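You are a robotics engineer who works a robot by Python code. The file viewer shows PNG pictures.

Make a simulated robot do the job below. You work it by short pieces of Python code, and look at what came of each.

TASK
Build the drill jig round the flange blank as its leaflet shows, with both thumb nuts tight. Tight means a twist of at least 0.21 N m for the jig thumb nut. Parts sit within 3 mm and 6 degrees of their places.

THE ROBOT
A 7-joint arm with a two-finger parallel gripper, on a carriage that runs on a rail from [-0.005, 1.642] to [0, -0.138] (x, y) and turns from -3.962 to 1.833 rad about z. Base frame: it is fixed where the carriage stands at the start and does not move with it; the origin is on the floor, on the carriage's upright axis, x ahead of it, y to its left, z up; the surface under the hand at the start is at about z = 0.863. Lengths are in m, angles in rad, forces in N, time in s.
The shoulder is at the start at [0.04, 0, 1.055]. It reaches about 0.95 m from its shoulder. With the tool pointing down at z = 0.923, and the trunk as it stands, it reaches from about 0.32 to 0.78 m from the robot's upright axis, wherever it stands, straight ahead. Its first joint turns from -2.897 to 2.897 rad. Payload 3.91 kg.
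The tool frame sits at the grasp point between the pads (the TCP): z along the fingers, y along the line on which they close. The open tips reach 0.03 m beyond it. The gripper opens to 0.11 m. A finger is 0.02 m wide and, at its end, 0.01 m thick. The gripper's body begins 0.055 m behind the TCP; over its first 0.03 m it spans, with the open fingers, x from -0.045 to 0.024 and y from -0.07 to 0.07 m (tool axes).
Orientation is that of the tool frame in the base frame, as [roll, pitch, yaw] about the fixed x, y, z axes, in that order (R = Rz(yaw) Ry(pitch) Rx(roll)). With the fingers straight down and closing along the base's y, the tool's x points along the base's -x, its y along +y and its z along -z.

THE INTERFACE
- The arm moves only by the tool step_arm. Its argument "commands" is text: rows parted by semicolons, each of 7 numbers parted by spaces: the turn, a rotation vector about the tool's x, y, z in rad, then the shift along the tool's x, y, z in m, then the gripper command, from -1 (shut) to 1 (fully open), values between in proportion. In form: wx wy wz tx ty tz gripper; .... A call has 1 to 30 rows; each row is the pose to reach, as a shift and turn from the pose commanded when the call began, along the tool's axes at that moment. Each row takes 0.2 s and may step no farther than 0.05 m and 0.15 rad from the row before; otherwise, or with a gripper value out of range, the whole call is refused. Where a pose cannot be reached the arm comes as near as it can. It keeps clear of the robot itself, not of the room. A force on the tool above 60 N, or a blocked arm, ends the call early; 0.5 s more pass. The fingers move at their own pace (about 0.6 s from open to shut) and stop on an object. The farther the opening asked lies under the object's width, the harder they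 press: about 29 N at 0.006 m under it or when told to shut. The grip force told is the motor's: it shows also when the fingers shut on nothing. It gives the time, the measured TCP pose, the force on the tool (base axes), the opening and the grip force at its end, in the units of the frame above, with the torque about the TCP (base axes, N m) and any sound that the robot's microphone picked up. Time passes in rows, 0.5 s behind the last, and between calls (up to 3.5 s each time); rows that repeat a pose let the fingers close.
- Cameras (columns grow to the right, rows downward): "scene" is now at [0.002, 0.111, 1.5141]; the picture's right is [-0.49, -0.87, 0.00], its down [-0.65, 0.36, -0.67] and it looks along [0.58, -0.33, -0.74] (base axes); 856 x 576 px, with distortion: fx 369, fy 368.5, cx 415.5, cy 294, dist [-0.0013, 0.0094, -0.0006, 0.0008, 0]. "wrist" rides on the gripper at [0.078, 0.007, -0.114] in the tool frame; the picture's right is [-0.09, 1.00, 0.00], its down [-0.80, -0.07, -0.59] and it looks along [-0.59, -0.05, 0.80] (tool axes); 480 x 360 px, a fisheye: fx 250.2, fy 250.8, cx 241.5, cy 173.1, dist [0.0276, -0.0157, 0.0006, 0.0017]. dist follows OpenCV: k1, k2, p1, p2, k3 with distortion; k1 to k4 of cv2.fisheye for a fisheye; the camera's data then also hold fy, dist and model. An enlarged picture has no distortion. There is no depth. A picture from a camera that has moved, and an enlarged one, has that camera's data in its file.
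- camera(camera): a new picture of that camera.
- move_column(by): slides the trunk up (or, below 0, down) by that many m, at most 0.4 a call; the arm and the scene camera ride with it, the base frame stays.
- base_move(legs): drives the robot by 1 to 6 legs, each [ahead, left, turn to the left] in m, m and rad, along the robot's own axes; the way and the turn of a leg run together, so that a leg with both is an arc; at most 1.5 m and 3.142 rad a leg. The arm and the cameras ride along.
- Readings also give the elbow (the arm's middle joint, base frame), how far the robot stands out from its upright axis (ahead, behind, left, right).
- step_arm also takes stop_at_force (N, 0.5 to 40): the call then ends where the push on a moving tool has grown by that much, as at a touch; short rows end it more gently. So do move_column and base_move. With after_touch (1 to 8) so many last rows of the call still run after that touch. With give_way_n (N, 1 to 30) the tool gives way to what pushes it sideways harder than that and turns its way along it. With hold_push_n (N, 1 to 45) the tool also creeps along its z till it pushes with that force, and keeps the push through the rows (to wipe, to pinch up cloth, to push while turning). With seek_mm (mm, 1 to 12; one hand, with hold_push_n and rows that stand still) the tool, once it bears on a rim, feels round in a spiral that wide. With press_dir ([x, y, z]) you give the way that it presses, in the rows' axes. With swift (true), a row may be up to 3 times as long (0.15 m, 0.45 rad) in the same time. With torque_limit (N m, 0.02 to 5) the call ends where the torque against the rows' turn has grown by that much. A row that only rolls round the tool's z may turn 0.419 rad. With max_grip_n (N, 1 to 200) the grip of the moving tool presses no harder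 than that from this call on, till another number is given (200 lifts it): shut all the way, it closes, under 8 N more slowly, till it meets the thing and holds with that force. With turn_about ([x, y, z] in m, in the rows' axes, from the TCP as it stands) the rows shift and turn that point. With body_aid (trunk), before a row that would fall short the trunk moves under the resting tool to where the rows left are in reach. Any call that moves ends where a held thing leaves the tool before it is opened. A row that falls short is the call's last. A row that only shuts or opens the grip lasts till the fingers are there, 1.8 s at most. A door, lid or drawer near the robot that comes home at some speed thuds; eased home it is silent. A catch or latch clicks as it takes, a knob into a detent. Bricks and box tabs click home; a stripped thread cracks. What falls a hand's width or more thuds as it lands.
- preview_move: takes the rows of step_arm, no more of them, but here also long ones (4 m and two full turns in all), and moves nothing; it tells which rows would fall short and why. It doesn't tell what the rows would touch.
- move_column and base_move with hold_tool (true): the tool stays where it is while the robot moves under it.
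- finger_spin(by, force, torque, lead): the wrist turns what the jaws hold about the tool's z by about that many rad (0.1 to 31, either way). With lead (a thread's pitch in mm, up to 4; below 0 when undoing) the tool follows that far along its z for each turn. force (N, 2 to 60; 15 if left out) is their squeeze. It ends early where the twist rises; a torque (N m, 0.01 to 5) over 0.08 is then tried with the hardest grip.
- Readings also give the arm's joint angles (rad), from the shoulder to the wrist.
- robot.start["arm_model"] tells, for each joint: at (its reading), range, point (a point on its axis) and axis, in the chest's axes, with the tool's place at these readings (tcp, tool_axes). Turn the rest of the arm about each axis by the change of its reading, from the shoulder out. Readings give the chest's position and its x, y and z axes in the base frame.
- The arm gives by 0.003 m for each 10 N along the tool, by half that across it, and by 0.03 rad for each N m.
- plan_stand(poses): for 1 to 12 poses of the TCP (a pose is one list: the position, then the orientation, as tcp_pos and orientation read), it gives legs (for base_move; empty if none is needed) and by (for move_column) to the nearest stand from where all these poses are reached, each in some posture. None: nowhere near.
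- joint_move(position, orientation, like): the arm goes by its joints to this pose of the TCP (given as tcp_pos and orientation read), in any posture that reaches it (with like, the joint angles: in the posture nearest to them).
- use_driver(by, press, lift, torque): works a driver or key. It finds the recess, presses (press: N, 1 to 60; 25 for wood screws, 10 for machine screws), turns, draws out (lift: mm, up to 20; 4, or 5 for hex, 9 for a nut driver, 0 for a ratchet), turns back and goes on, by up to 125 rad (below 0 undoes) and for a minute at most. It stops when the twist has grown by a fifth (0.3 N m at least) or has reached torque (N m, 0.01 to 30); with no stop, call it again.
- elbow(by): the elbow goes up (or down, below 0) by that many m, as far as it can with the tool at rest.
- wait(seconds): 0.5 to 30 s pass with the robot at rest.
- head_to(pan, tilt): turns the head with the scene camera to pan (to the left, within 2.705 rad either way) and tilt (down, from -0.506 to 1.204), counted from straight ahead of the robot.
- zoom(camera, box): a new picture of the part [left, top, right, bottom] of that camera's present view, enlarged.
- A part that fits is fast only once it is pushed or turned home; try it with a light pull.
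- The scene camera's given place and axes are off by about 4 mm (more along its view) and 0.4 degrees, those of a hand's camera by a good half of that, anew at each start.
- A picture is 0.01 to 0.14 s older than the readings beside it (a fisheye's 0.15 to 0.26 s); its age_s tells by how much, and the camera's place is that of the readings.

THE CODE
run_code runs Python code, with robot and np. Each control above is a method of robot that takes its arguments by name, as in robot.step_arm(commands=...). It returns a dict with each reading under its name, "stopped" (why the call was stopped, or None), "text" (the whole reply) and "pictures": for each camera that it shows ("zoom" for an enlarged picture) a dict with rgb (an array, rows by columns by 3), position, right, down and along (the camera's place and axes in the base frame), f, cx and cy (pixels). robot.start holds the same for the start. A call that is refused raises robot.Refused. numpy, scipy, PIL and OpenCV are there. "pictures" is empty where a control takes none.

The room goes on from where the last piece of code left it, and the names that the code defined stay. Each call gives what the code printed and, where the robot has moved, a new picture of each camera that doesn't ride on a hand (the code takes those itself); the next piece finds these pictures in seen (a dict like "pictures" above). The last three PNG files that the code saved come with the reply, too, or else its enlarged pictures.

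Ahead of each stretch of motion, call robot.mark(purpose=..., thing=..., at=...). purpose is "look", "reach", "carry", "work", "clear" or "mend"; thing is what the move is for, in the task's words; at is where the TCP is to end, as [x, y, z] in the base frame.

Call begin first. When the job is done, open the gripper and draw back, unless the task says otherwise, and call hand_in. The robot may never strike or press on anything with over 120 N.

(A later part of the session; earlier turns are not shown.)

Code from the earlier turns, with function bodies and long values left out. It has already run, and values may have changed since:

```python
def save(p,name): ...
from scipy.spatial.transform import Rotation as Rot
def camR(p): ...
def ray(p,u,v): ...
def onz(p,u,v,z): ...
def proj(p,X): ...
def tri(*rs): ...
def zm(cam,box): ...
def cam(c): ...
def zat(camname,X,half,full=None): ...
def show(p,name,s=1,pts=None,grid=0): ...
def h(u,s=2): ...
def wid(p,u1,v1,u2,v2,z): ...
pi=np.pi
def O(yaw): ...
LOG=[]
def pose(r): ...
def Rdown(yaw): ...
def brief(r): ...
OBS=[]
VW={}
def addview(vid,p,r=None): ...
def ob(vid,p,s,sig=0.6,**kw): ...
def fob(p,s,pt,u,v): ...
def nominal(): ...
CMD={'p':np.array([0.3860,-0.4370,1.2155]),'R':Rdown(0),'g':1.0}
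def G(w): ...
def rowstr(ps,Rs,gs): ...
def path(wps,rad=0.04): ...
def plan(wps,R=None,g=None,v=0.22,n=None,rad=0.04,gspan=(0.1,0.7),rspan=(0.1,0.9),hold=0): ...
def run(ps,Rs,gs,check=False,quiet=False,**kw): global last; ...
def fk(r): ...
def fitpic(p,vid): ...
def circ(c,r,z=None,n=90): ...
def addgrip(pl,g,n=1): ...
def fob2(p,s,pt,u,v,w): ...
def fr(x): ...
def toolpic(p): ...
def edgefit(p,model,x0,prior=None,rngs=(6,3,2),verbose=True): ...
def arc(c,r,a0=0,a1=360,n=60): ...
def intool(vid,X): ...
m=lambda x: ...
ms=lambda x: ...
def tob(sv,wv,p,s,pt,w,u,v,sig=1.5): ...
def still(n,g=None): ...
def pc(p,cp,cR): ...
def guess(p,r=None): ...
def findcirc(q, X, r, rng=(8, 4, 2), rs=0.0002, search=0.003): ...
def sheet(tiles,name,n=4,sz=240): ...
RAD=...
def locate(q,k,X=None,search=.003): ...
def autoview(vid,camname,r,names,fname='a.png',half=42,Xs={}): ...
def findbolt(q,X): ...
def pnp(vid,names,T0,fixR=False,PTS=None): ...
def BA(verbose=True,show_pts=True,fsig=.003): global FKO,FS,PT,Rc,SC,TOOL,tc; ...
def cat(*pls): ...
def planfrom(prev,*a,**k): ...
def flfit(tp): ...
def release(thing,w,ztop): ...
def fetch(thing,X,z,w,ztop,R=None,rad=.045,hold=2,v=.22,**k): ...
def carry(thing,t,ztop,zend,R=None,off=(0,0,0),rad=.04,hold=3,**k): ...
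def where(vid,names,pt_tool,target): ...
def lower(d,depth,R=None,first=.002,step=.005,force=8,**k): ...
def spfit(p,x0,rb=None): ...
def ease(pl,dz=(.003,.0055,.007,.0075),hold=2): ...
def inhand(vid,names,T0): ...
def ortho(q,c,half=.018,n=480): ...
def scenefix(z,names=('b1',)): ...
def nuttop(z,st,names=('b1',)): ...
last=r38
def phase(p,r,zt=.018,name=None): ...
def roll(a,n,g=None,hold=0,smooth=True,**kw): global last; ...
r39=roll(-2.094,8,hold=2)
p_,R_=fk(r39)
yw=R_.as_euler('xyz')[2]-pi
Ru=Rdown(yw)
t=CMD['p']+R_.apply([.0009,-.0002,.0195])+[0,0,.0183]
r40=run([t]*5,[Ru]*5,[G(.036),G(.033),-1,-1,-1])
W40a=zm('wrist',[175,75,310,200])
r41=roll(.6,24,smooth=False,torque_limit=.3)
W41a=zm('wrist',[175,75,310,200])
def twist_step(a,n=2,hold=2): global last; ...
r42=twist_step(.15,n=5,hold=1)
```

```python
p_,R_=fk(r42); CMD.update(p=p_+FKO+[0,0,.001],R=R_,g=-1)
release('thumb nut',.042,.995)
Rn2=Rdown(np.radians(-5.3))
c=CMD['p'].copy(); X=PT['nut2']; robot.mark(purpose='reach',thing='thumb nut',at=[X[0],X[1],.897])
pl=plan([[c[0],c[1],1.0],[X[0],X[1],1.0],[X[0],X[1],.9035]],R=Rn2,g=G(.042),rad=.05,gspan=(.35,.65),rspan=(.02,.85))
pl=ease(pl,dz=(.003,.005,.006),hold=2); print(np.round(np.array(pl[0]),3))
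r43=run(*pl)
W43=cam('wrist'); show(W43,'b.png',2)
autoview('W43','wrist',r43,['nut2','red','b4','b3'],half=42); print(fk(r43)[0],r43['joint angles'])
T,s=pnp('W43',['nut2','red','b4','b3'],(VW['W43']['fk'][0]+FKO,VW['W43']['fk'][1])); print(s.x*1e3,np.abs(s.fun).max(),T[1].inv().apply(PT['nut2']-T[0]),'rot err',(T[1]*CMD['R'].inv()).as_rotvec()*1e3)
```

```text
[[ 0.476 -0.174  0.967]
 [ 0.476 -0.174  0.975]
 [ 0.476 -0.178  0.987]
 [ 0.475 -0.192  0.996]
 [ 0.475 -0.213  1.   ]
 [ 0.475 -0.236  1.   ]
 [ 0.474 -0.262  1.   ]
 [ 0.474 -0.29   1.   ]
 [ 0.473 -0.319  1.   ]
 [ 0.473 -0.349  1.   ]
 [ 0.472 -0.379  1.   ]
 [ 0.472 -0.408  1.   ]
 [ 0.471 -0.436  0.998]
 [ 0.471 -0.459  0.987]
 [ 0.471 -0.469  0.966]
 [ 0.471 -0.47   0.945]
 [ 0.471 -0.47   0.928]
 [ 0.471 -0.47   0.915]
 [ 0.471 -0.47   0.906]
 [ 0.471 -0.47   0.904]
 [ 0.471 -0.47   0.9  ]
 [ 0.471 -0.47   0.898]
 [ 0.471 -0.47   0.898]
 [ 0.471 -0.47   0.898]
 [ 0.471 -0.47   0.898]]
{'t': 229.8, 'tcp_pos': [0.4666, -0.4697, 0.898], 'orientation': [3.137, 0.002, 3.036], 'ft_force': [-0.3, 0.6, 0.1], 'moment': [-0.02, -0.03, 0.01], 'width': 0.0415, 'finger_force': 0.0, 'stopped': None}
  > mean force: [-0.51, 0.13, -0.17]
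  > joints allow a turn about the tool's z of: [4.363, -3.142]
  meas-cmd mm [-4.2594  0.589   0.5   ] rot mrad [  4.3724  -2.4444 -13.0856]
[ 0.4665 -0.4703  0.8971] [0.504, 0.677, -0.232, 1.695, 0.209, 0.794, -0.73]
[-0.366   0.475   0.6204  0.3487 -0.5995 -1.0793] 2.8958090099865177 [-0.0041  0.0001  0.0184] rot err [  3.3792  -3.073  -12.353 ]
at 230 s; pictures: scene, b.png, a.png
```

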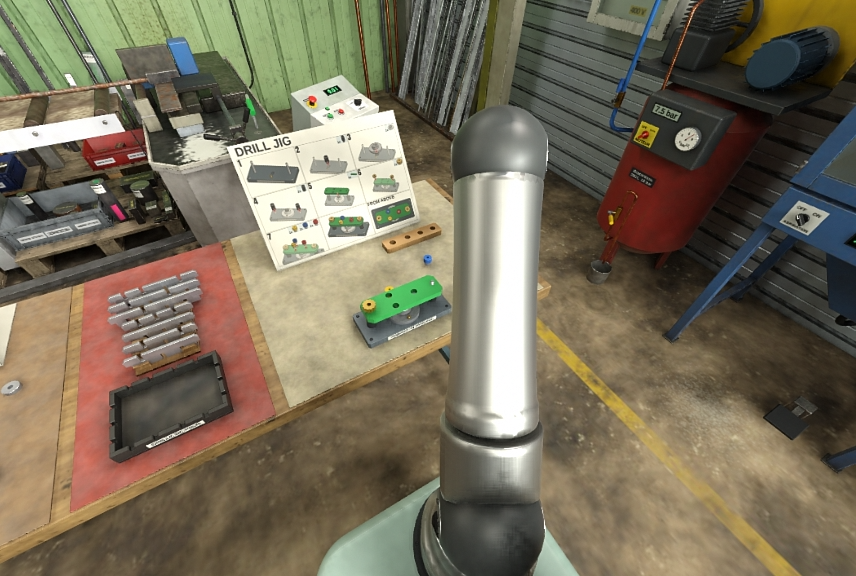

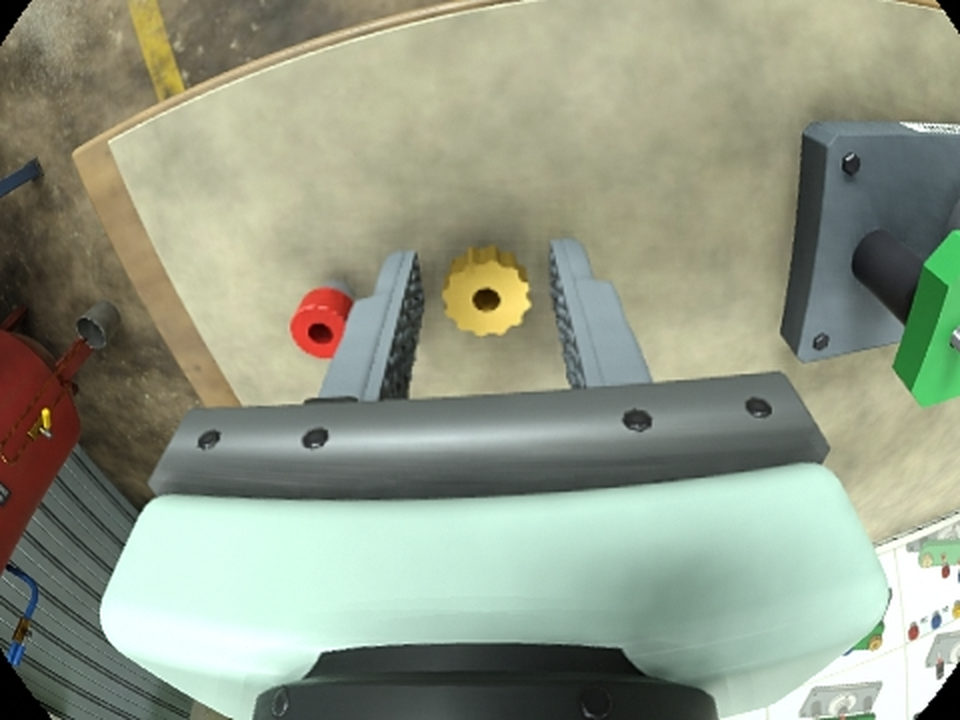

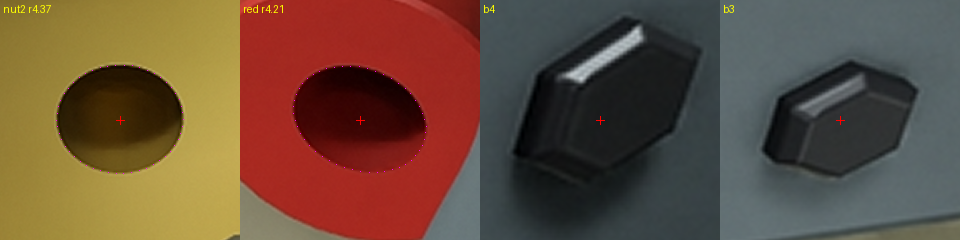

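```python
CMD['R']=Rot.from_rotvec([.001,-.001,-.0125])*CMD['R']; CMD['p']=T[0].copy()
nt=T[1].inv().apply(PT['nut2']-T[0])
c=CMD['p']+T[1].apply([nt[0],nt[1],0])+[0,0,-.0005]
r44=run([(c+CMD['p'])/2,c,c,c],[Rn2]*4,[G(.039),G(.036),G(.036),G(.036)])
autoview('W44','wrist',r44,['nut2','red','b3'],half=42)
T,s=pnp('W44',['nut2','red','b3'],(VW['W44']['fk'][0]+FKO,VW['W44']['fk'][1])); nt=T[1].inv().apply(PT['nut2']-T[0]); print(s.x*1e3,np.abs(s.fun).max(),nt,'rot err',(T[1]*Rn2.inv()).as_rotvec()*1e3,fk(r44)[0])
if abs(nt[0])<.0008:
    r45=run(*still(2,G(.019)))
    W45a=zm('wrist',[195,95,290,190]); tp=toolpic(W45a); _,nh=findcirc(tp,np.array([0,0,nt[2]]),.0044); print(nh); show(tp,'b.png',2)
```

```text
{'t': 230.7, 'tcp_pos': [0.4716, -0.4704, 0.8973], 'orientation': [-3.138, -0.003, 3.051], 'ft_force': [-0.3, -0.6, -0.2], 'moment': [-0.02, 0.0, 0.03], 'width': 0.0354, 'finger_force': 0.1, 'stopped': None}
  > mean force: [-0.59, 0.32, -0.18]
  > joints allow a turn about the tool's z of: [4.363, -3.142]
  meas-cmd mm [ 0.7974 -0.0494  0.3948] rot mrad [-3.3033  3.3159  1.9152]
[ 0.0085 -0.2936  0.6695 -1.0698  0.2582 -0.1149] 0.3565949146916284 [-0.0002  0.0003  0.0178] rot err [-3.5951  2.9852  0.2508] [ 0.4702 -0.47    0.8965]
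{'t': 231.8, 'tcp_pos': [0.4716, -0.4704, 0.8972], 'orientation': [-3.138, -0.003, 3.051], 'ft_force': [-0.4, 0.1, -0.4], 'moment': [0.0, -0.02, 0.0], 'width': 0.0262, 'finger_force': 29.2, 'stopped': None}
  > mean force: [-0.06, 0.18, -0.1]
  > joints allow a turn about the tool's z of: [4.363, -3.142]
  meas-cmd mm [ 0.7974 -0.0494  0.2948] rot mrad [-3.3033  3.3159  1.9152]
[-0.0001 -0.0001  0.0044]
at 232 s; pictures: scene, a.png, b.png
```

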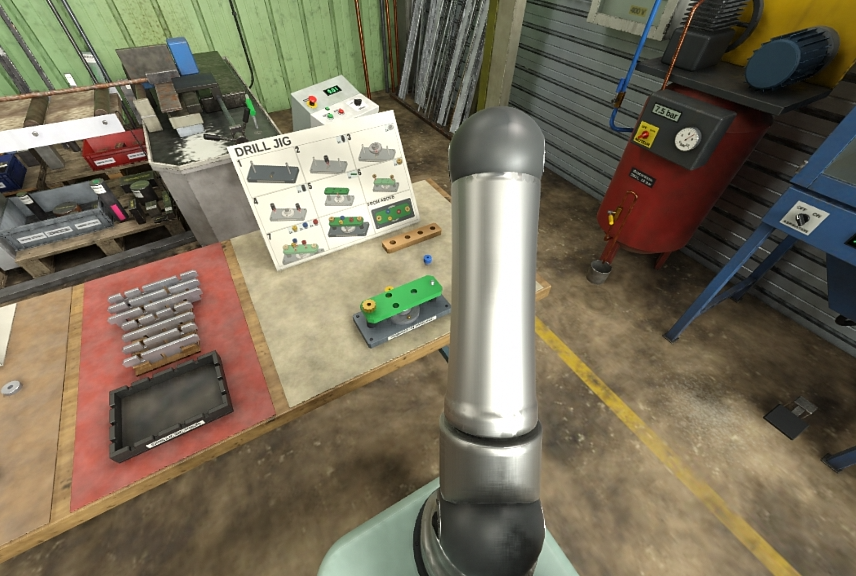

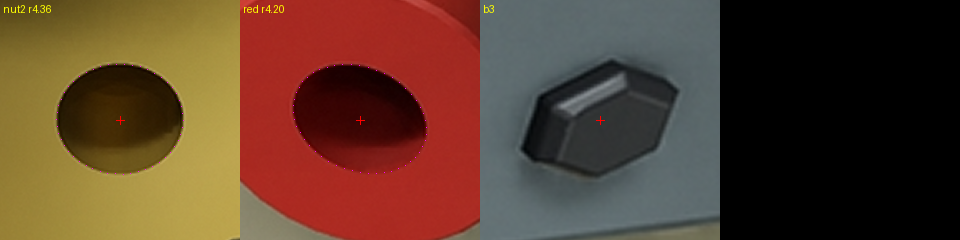

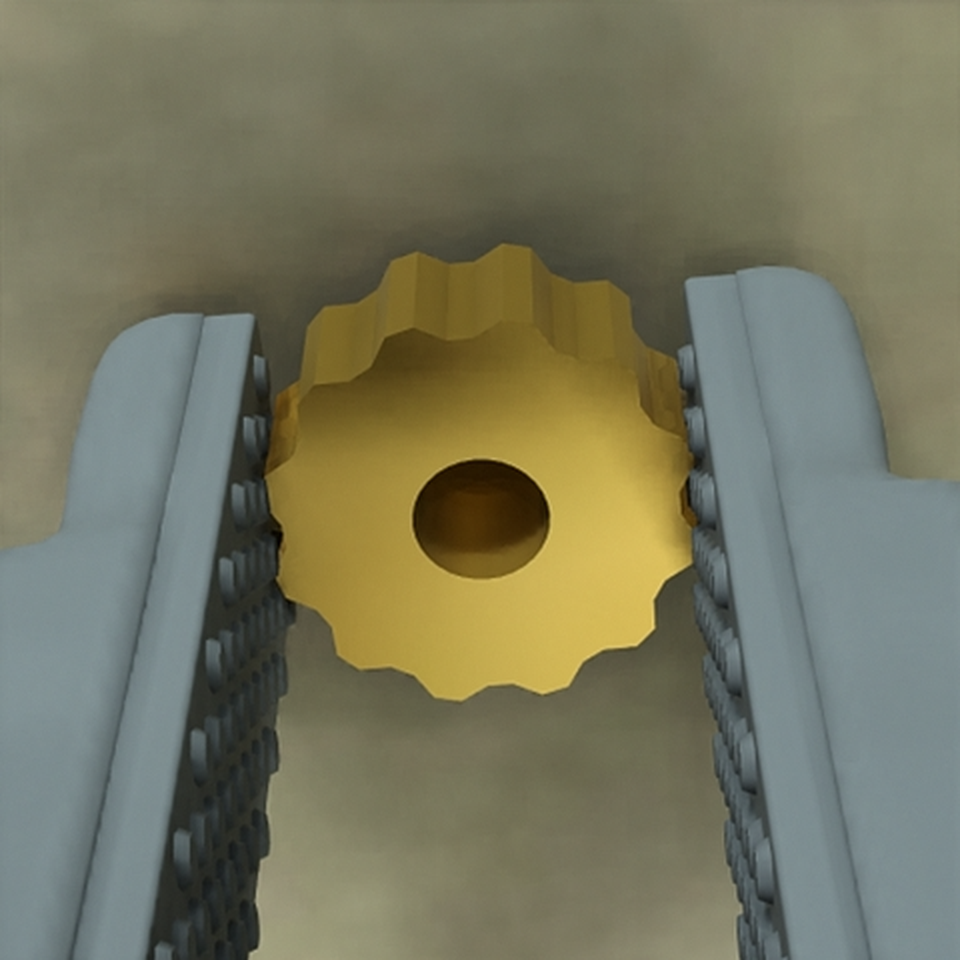

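```python
st=PT['studR']
pl=ease(carry('thumb nut',[st[0],st[1],.937+.0345+.0025+.0075],.994,.968,R=Rn2,off=(.0003,.0003,0),hold=0)); print(np.round(np.array(pl[0]),4))
r46=run(*pl)
W46=cam('wrist'); show(W46,'b.png',2)
autoview('W46','wrist',r46,['b2','b4','red'])
S46=cam('scene'); S46a=zat('scene',st,19,S46); show(S46a,'c.png')
T,d=where('W46',['b2','b4','red'],[-.0001,-.0001,.0345],st)
```

```text
[[ 0.4708 -0.4704  0.9048]
 [ 0.4708 -0.4704  0.9261]
 [ 0.4708 -0.4702  0.9569]
 [ 0.4714 -0.4548  0.9883]
 [ 0.4727 -0.4174  0.994 ]
 [ 0.474  -0.3809  0.994 ]
 [ 0.4751 -0.3501  0.9934]
 [ 0.4759 -0.3296  0.9887]
 [ 0.4759 -0.3275  0.9815]
 [ 0.4759 -0.3275  0.9785]
 [ 0.4759 -0.3275  0.976 ]
 [ 0.4759 -0.3275  0.9745]
 [ 0.4759 -0.3275  0.974 ]
 [ 0.4759 -0.3275  0.974 ]
 [ 0.4759 -0.3275  0.974 ]]
{'t': 234.9, 'tcp_pos': [0.477, -0.3283, 0.9738], 'orientation': [-3.138, -0.003, 3.051], 'ft_force': [0.1, -0.3, -0.4], 'moment': [0.02, 0.03, -0.02], 'width': 0.0262, 'finger_force': 28.2, 'stopped': None}
  > mean force: [0.38, -0.01, -0.55]
  > joints allow a turn about the tool's z of: [4.189, -3.491]
  meas-cmd mm [ 1.0511 -0.7731 -0.2   ] rot mrad [-3.3033  3.3159  1.9152]
pnp-fk [ 0.2828 -0.0042  0.5892  1.2761  0.1752 -0.3675] res 0.70 tool [ 0.4761 -0.3288  0.9743] act-cmd [ 0.1391 -1.2985  0.3147] rot err [-2.6716  1.4842  1.2884]
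to go mm [ 0.1216  1.7994 -2.7692]
at 235 s; pictures: scene, b.png, a.png, c.png
```

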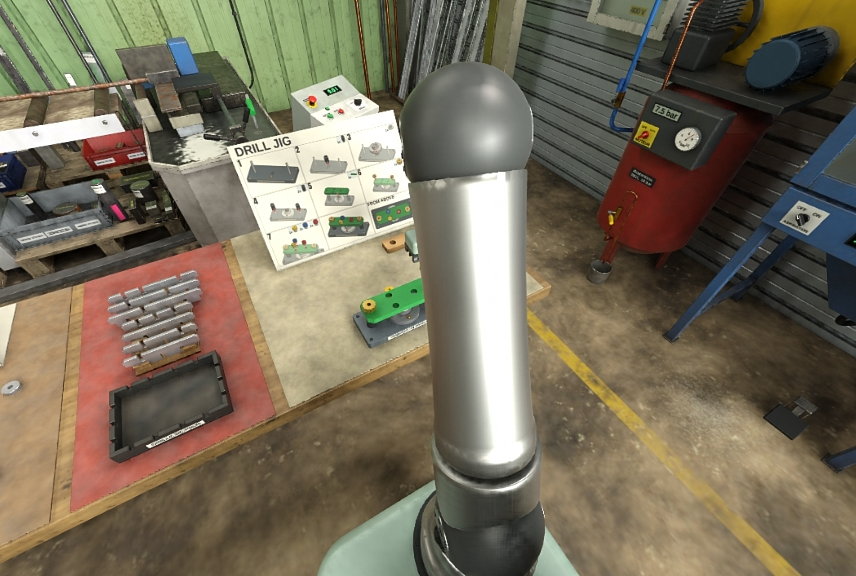

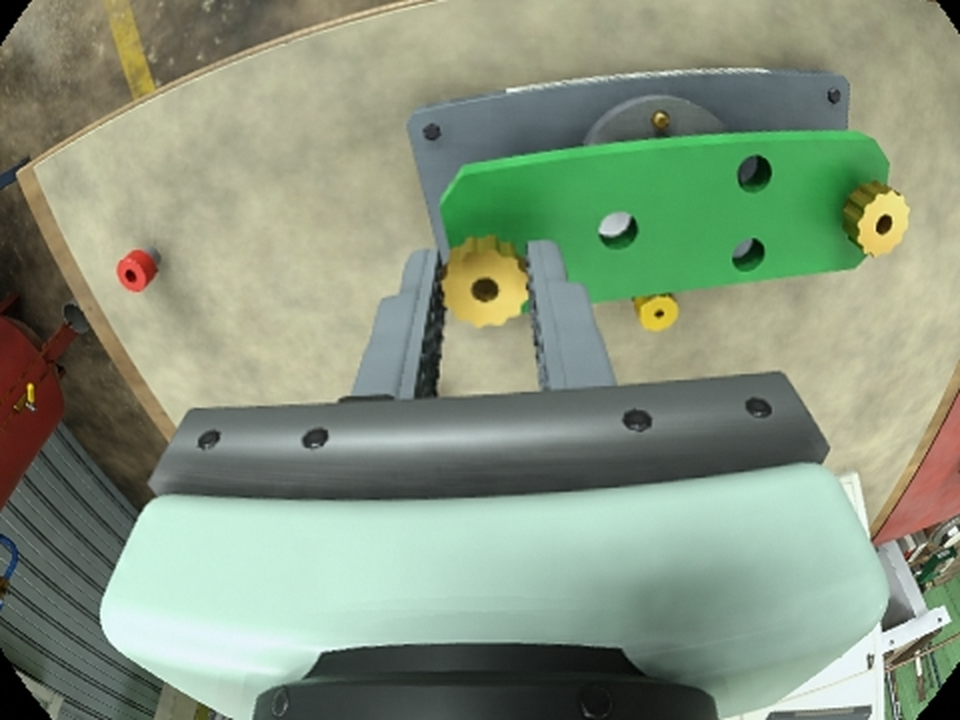

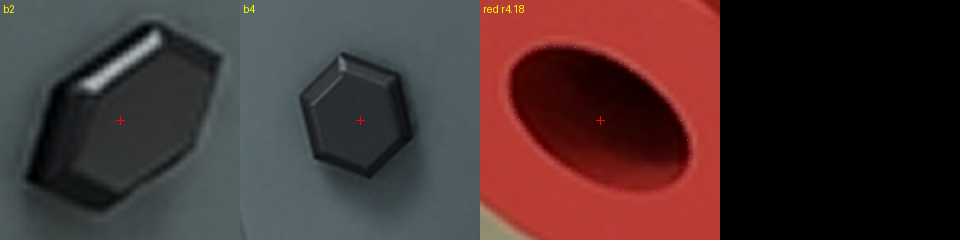

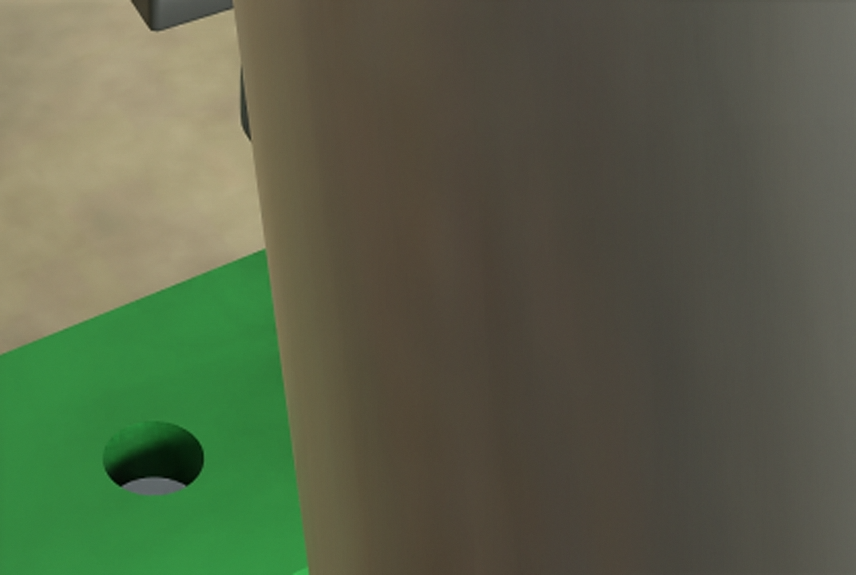

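```python
mid=(PT['studL']+PT['studR'])/2
for k,(dx,dy) in {'ha':(-.0166,.0239),'hb':(.0166,.0239),'hc':(0,-.0289)}.items(): PT[k]=np.array([mid[0]+dx,mid[1]+dy,.9283]); RAD[k]=.00727
PT['nL']=np.r_[PT['studL'][:2],.9447]; RAD['nL']=.00437
autoview('W46','wrist',r46,['b2','b4','red','yel','ha','hb','hc','nL'])
autoview('S46','scene',None,['b2','ha','hb','hc','nL'],fname='b.png')
T,d=where('W46',['b2','b4','red','yel'],[-.0001,-.0001,.0345],st)
for k in('ha','hb','hc','nL'):
    o=[x for x in OBS if x[1]==k]; rs=[]
    for vid,_,dd,_ in o:
        if vid=='W46': rs.append((T[0]+T[1].apply(tc),(T[1]*Rc).apply(dd)))
        else: rs.append((VW['S7']['fit'][0],VW['S7']['fit'][1].apply(dd)))
    print(k,tri(*rs),PT[k])
r47=lower([d[0]-.0004,d[1]*.85],.011,first=.0012,step=.0015,force=6)
autoview('W47','wrist',r47,['b2','b4','red','yel'],fname='c.png')
T,d=where('W47',['b2','b4','red','yel'],[-.0001,-.0001,.0345],st)
```

```text
pnp-fk [ 0.245  -0.012   0.6101  1.3318 -0.2271 -0.3909] res 0.74 tool [ 0.4761 -0.3288  0.9743] act-cmd [ 0.1014 -1.3063  0.3356] rot err [-2.6163  1.0819  1.2643]
to go mm [ 0.1454  1.8053 -2.7901]
ha (array([ 0.4596, -0.2274,  0.9274]), [0.0001679273485698191, 0.0001679273485698796]) [ 0.4594 -0.2273  0.9283]
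hb (array([ 0.4928, -0.2274,  0.9273]), [0.00022259607114134445, 0.00022259607114145466]) [ 0.4926 -0.2273  0.9283]
hc (array([ 0.4765, -0.2804,  0.9268]), [0.00011969165276047823, 0.00011969165276038564]) [ 0.476  -0.2801  0.9283]
nL (array([ 0.4756, -0.175 ,  0.9446]), [0.0002594955172817465, 0.00025949551728187846]) [ 0.4758 -0.1751  0.9447]
{'t': 237.0, 'tcp_pos': [0.4761, -0.3268, 0.969], 'orientation': [-3.138, -0.003, 3.051], 'ft_force': [-0.5, -1.1, -0.2], 'moment': [-0.01, 0.01, 0.0], 'width': 0.0262, 'finger_force': 28.8, 'stopped': "stopped in row 8: the force on the tool changed by as much as was asked; the commanded pose now lies on the row's line, as far along as the tool got"}
  > joints allow a turn about the tool's z of: [4.189, -3.491]
  > stopped in row 8: the force on the tool changed by as much as was asked; the commanded pose now lies on the row's line, as far along as the tool got
  meas-cmd mm [ 0.4056 -0.8075  6.    ] rot mrad [-3.3033  3.3159  1.9152]
fk [ 0.4754 -0.3268  0.9671]
pnp-fk [ 0.7048 -0.4483  1.1787  0.896  -1.475  -0.0886] res 0.88 tool [ 0.4761 -0.3273  0.9683] act-cmd [ 0.3794 -1.2865  1.1787] rot err [-2.4215  2.6944  1.4038]
to go mm [0.1776 0.2443 3.2696]
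at 237 s; pictures: scene, a.png, b.png, c.png
```

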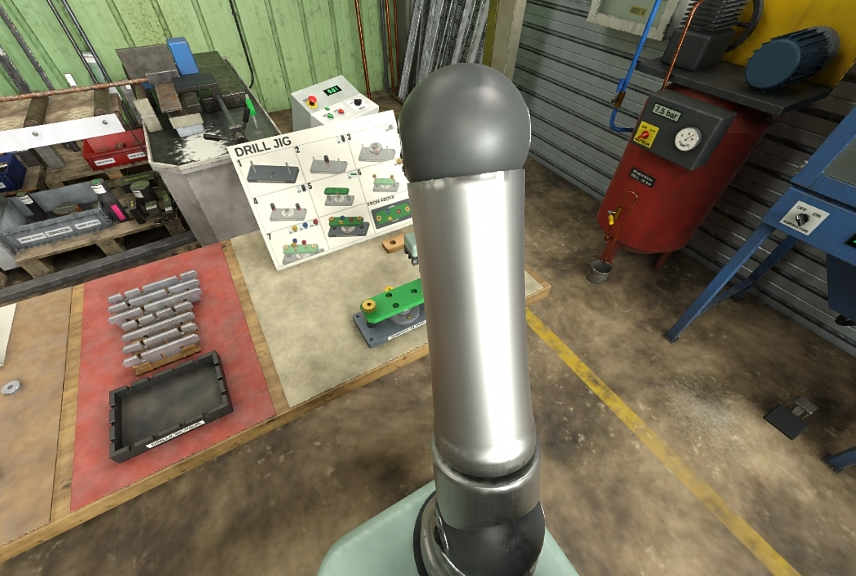

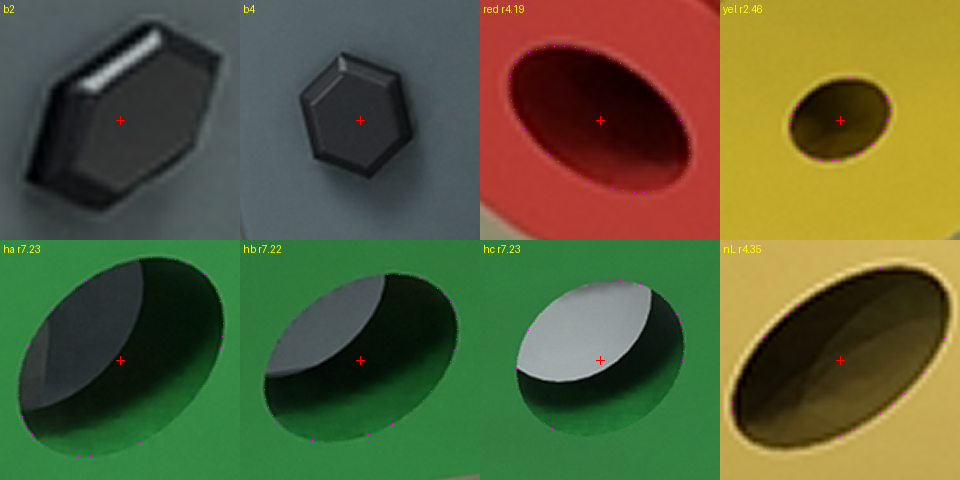

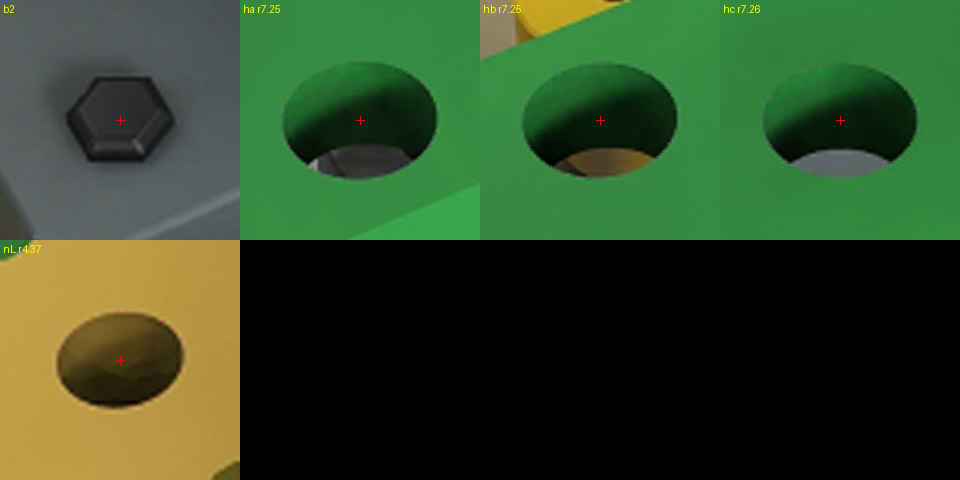

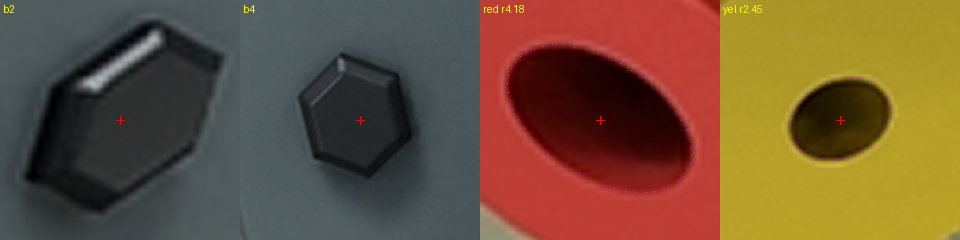

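```python
robot.mark(purpose='work',thing='thumb nut',at=[.4762,-.3272,.963])
r48=robot.finger_spin(by=26,lead=1.25,torque=0.27,force=28); last=r48; print(r48['text']); print(fk(r48)[0],r48['stopped'])
S48a=zat('scene',st,19); show(S48a,'c.png',1.3)
W48a=zm('wrist',[175,75,310,200]); show(W48a,'b.png',2); phase(W48a,r48)
W48=cam('wrist'); show(W48,'a.png',2)
```

```text
t: 301.8
tcp_pos: [0.4751, -0.3276, 0.9625]
orientation: [-3.126, -0.001, -0.804]
ft_force: [-0.6, 0.4, -0.2]
mean force: [-0.15, -0.23, -0.13]
moment: [0.01, 0.02, 0.01]
width: 0.0414
finger_force: 0.0
joint angles: [-0.312, 0.623, -0.972, 1.911, 0.653, 0.953, 2.972]
elbow: [0.2789, -0.0902, 1.3522]
trunk travel left (down, up): [-0.501, 0.089]
robot x, y, heading: [-0.0008, -0.128, -0.001]
stands out: [0.547, 0.209, 1.984, 0.284]
chest position: [0.0011, -0.1316, 1.0558]
chest axes: [[1.0, 0.0, 0.0], [0.0, 1.0, 0.0], [0.0, 0.0, 1.0]]
head pan, tilt: [-0.511, 0.836]
fingers rolled: 22.689
strokes: 8
[ 0.4754 -0.3278  0.9619] None
centre [-0.8289 -0.1876  4.4014] r 13.459764705882359 lobe in tool 12.3, in world 1.6
at 302 s; pictures: scene, c.png, b.png, a.png
```

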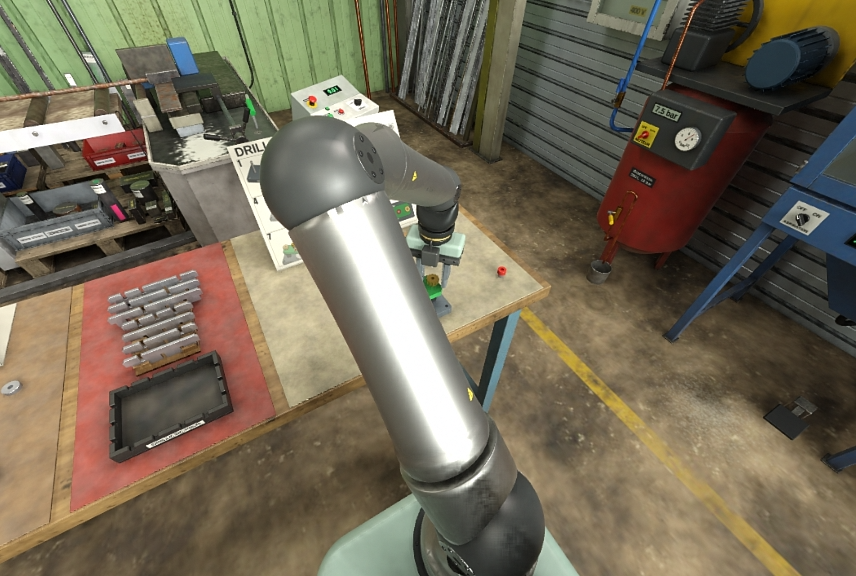

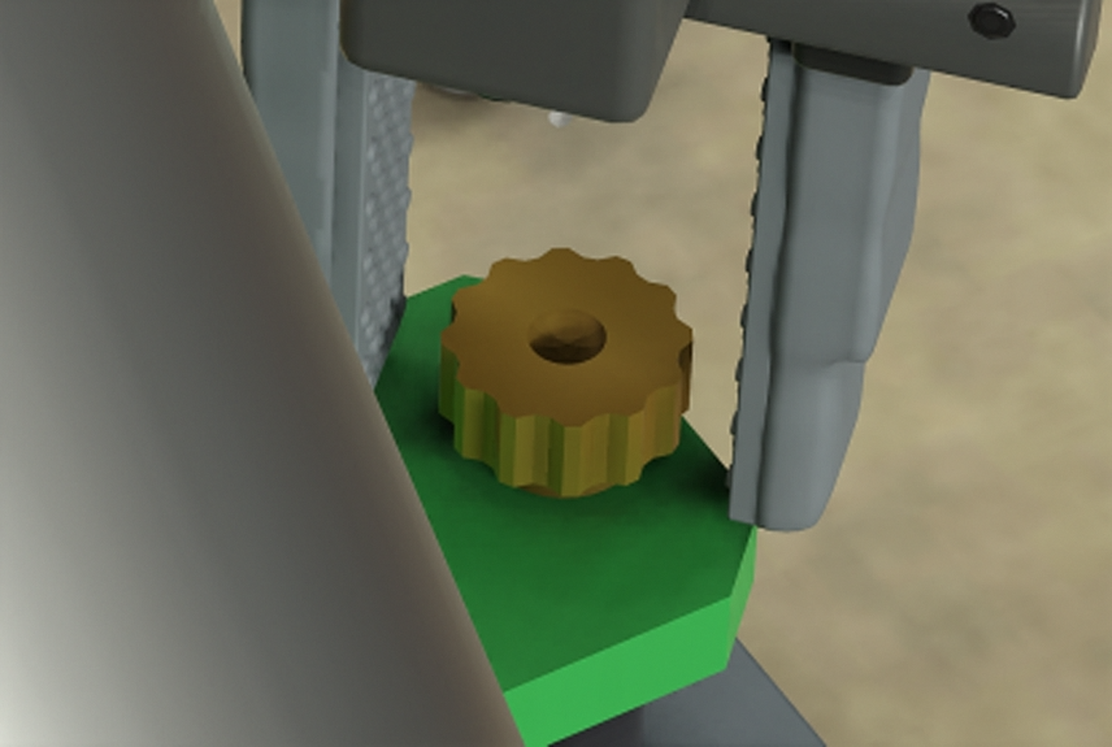

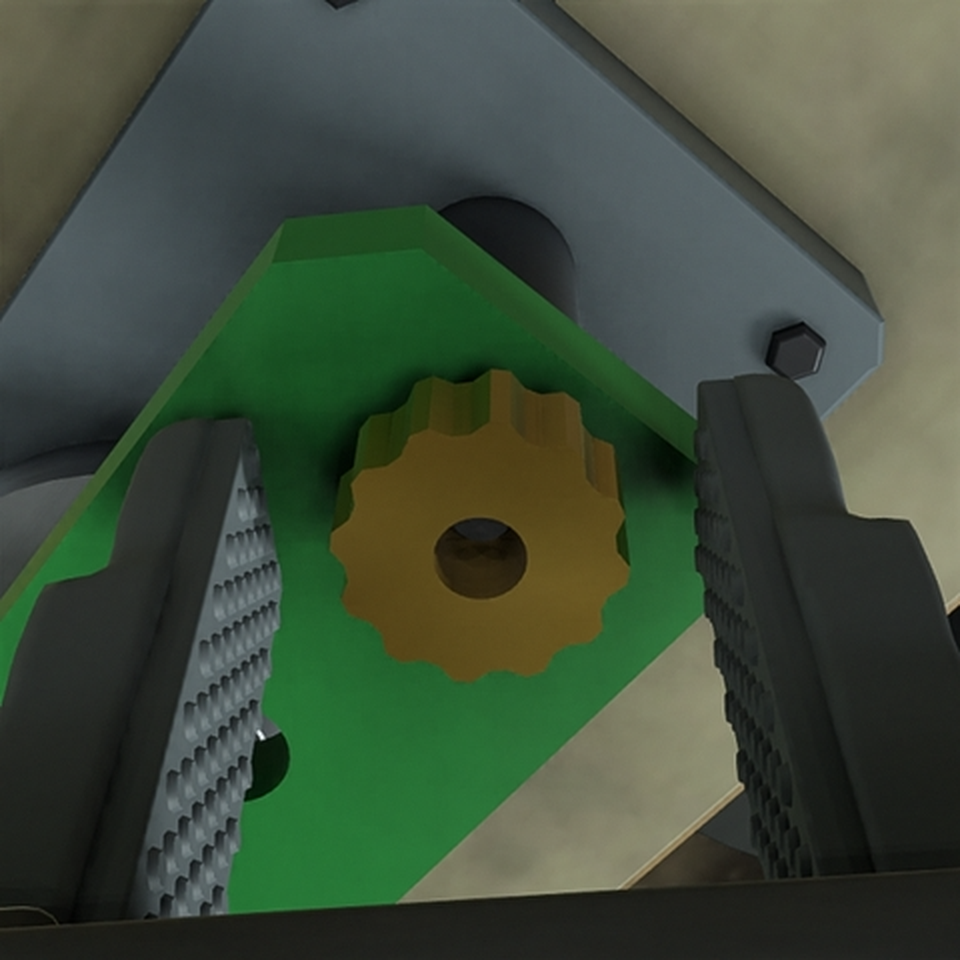

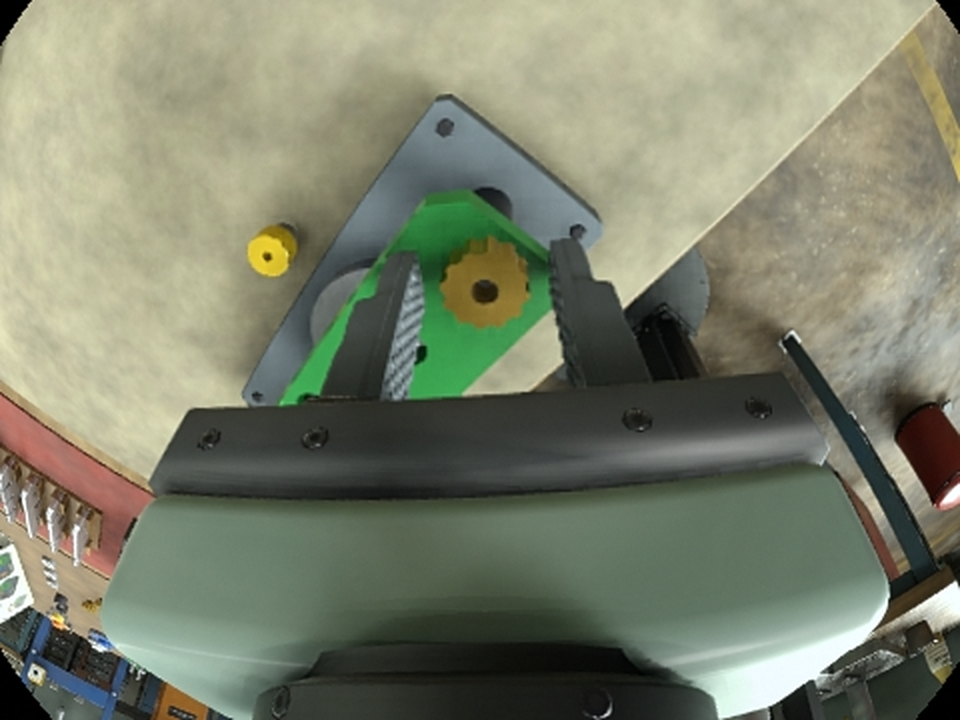

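```python
nuttop(S48a,st,())
autoview('W48','wrist',r48,['b3','b1','yel'])
T,s=pnp('W48',['b3','b1','yel'],(VW['W48']['fk'][0]+FKO,VW['W48']['fk'][1])); print(s.x*1e3,np.abs(s.fun).max(),T[0])
qw=pc(W48a,T[0]+T[1].apply(tc),T[1]*Rc); uv,x=findcirc(qw,np.r_[st[:2],.945],.00437); print(tri(ray(qw,*uv),(st,np.array([0,0,1.]))))
show(zm('wrist',[222,120,268,166]),'b.png',2)
```

```text
nut top [ 0.4763 -0.3272  0.9444] [5.5878889918177644e-05, 5.587888991818175e-05]
[0.1153 0.0972 1.0014 0.9398 0.0914 1.5685] 0.5228267862237658 [ 0.4761 -0.3278  0.9626]
(array([ 0.4762, -0.3273,  0.9455]), [4.442917839556647e-05, 4.4429178395483306e-05])
at 302 s; pictures: a.png, b.png
```

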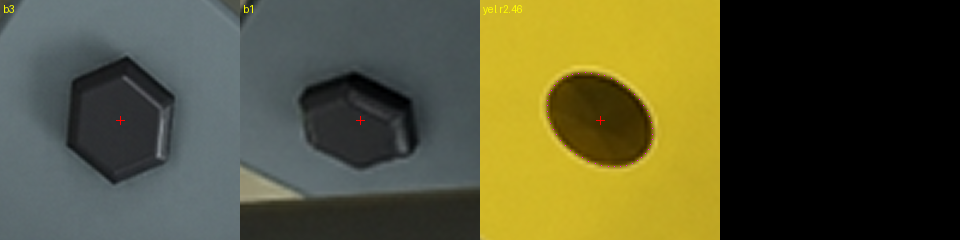

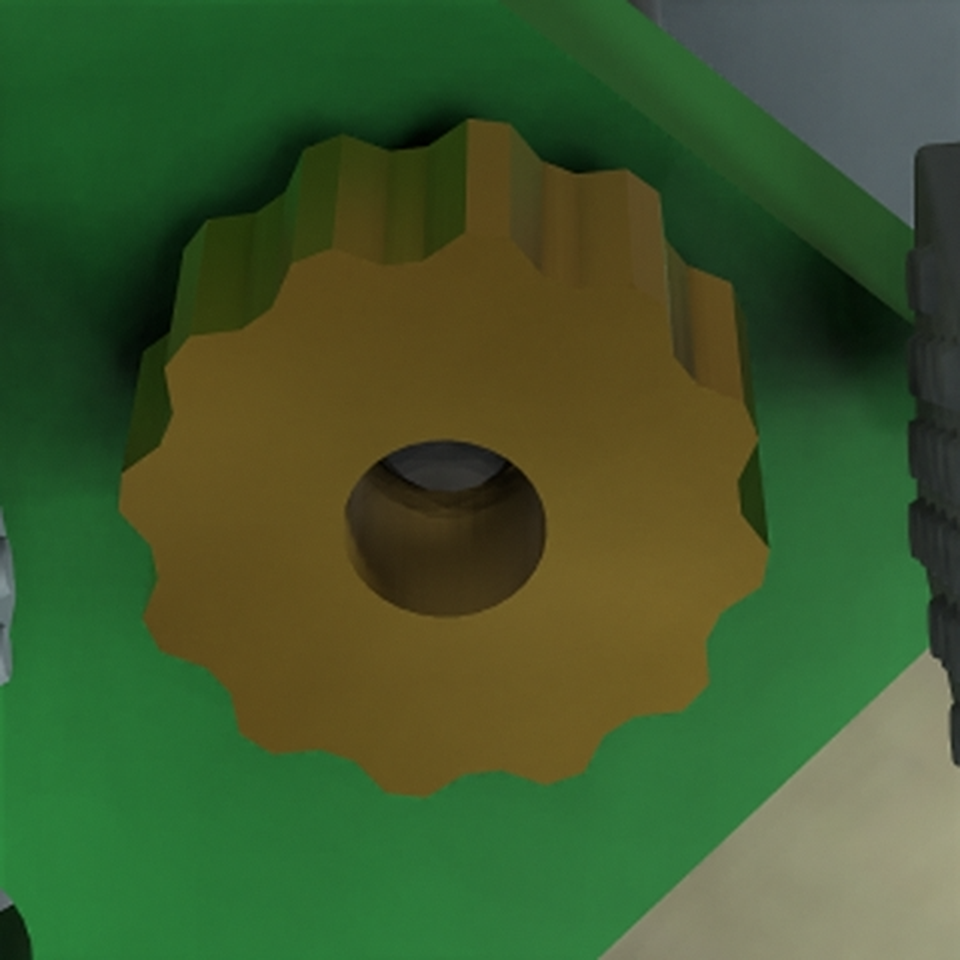

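```python
def rollrows(a,g,vmax=.40,hold=0):
    n=3
    while True:
        w=np.minimum(np.minimum(np.arange(1,n+1),np.arange(n,0,-1))/3,1.); 
        if abs(a)/w.sum()<=vmax: break
        n+=1
    S=np.cumsum(w)/w.sum()
    return '; '.join('0 0 %.5f 0 0 0 %.4f'%(a*s,g) for s in list(S)+[1]*hold)
cmd=rollrows(-5.807,G(.0414),hold=2); print(robot.preview_move(commands=cmd)['text'])
r49=robot.step_arm(commands=cmd); last=r49; brief(r49); print(r49['joint angles'],fk(r49)[0],fk(r49)[1].as_euler('xyz'))
W49a=zm('wrist',[175,75,310,200]); phase(W49a,r49,zt=fk(r49)[0][2]+.0004-.9452); show(W49a,'b.png',2)
```

```text
every row is in reach
{'t': 305.7, 'tcp_pos': [0.4749, -0.3277, 0.9629], 'orientation': [-3.126, 0.006, -1.275], 'ft_force': [1.1, -0.6, -0.6], 'moment': [-0.01, 0.01, -0.01], 'width': 0.0414, 'finger_force': 0.1, 'stopped': None}
  > mean force: [0.0, -0.3, 0.22]
  > joints allow a turn about the tool's z of: [6.109, -1.571]
[0.668, 0.429, 0.291, 1.913, -0.147, 0.812, -2.166] [ 0.475  -0.3279  0.9629] [-3.1262  0.0041 -1.2772]
centre [-0.921  -0.6258  4.3783] r 13.380941176470593 lobe in tool 14.8, in world 2.0
at 306 s; pictures: scene, b.png
```

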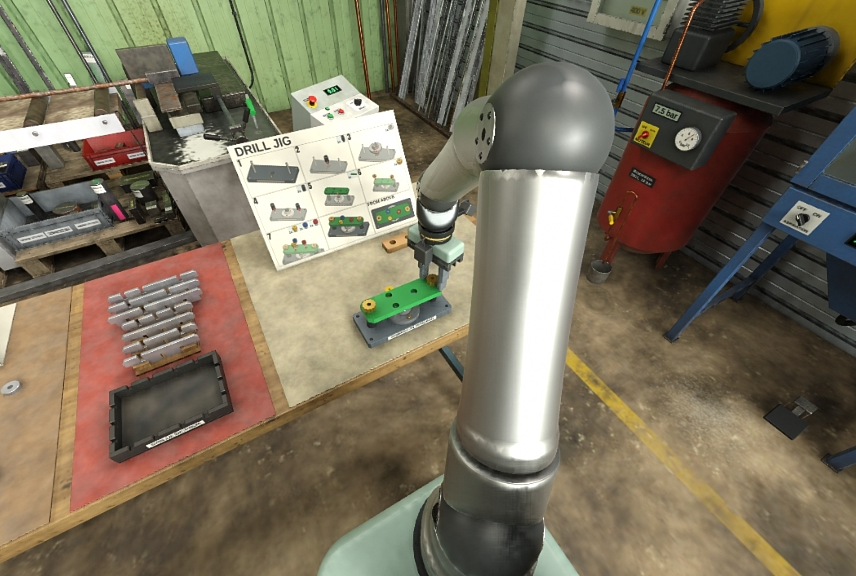

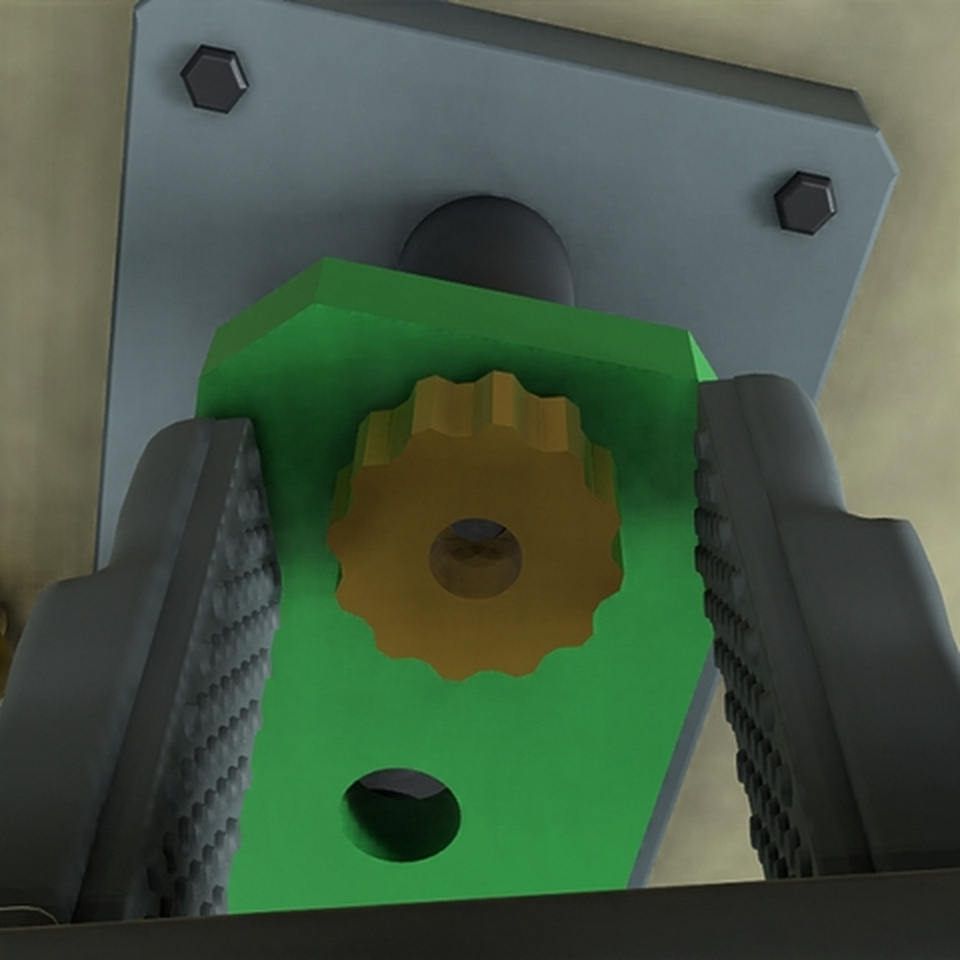

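```python
p_,R_=fk(r49); CMD.update(p=p_+FKO+[0,0,.0007],R=R_,g=G(.0414))
yw=R_.as_euler('xyz')[2]-pi; Ru=Rdown(yw)
t=CMD['p']+R_.apply([-.0009,-.0006,.0181])+[0,0,.0178]; print(CMD['p'],t)
r50=run([t]*5,[Ru]*5,[G(.036),G(.033),-1,-1,-1])
def stroke(a,vmax=.25):
    global last
    r=robot.step_arm(commands=rollrows(a,-1,vmax)); last=r; LOG.append(r)
    z=zm('wrist',[175,75,310,200]); print('yaw %.3f'%r['orientation'][2],'moment',r['moment'],'w',r['width'],'F',r['ft_force'],r['stopped'],[l for l in r['text'].split('\n') if 'sound' in l or 'heard' in l],end=' '); phase(z,r); return r
phase(zm('wrist',[175,75,310,200]),r50)
r=stroke(1.2); tot=1.2
while r['moment'][2]<.08 and tot<5.2:
    r=stroke(.7); tot+=.7
print(tot,r['text'])
show(zm('wrist',[222,120,268,166]),'b.png',2)
```

```text
[ 0.4756 -0.328   0.9634] [ 0.4762 -0.3268  0.9631]
{'t': 307.2, 'tcp_pos': [0.4755, -0.3254, 0.9623], 'orientation': [3.138, 0.0, -1.277], 'ft_force': [-1.4, -1.6, -0.3], 'moment': [-0.04, 0.0, -0.03], 'width': 0.0268, 'finger_force': 29.5, 'stopped': None}
  > mean force: [-0.75, -0.36, -0.08]
  > joints allow a turn about the tool's z of: [6.109, -1.571]
  meas-cmd mm [-0.6517  1.4409 -0.772 ] rot mrad [-1.04    3.4388  0.1981]
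centre [-0.364  -0.1098  4.4256] r 13.654352941176475 lobe in tool 14.5, in world 2.3
yaw -2.477 moment [-0.05, -0.09, -0.06] w 0.0268 F [-0.4, 0.0, -3.3] None [] centre [-0.3744 -0.1184  4.4205] r 13.565176470588243 lobe in tool 15.0, in world 23.2
yaw 3.106 moment [0.0, 0.02, 0.04] w 0.0268 F [-2.1, -1.2, -0.2] None [] centre [-0.3536 -0.1179  4.4155] r 13.524470588235298 lobe in tool 14.7, in world 13.1
yaw 2.410 moment [-0.01, 0.05, 0.12] w 0.0263 F [-1.6, -1.9, 0.4] None [] centre [-0.4477 -0.1331  4.42  ] r 13.775058823529417 lobe in tool 13.8, in world 4.3
2.5999999999999996 t: 312.2
tcp_pos: [0.4762, -0.3268, 0.9606]
orientation: [-3.14, 0.0, 2.41]
ft_force: [-1.6, -1.9, 0.4]
moment: [-0.01, 0.05, 0.12]
width: 0.0263
finger_force: 29.4
joint angles: [0.197, 0.436, -0.276, 1.906, 0.154, 0.822, 0.178]
elbow: [0.23, -0.1783, 1.3865]
joints allow a turn about the tool's z of: [3.665, -4.189]
trunk travel left (down, up): [-0.501, 0.089]
robot x, y, heading: [-0.0008, -0.1279, -0.001]
stands out: [0.535, 0.209, 1.984, 0.254]
chest position: [0.0011, -0.1317, 1.0555]
chest axes: [[1.0, 0.0001, 0.0], [-0.0001, 1.0, 0.0002], [0.0, -0.0002, 1.0]]
head pan, tilt: [-0.511, 0.836]
at 312 s; pictures: scene, b.png
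```

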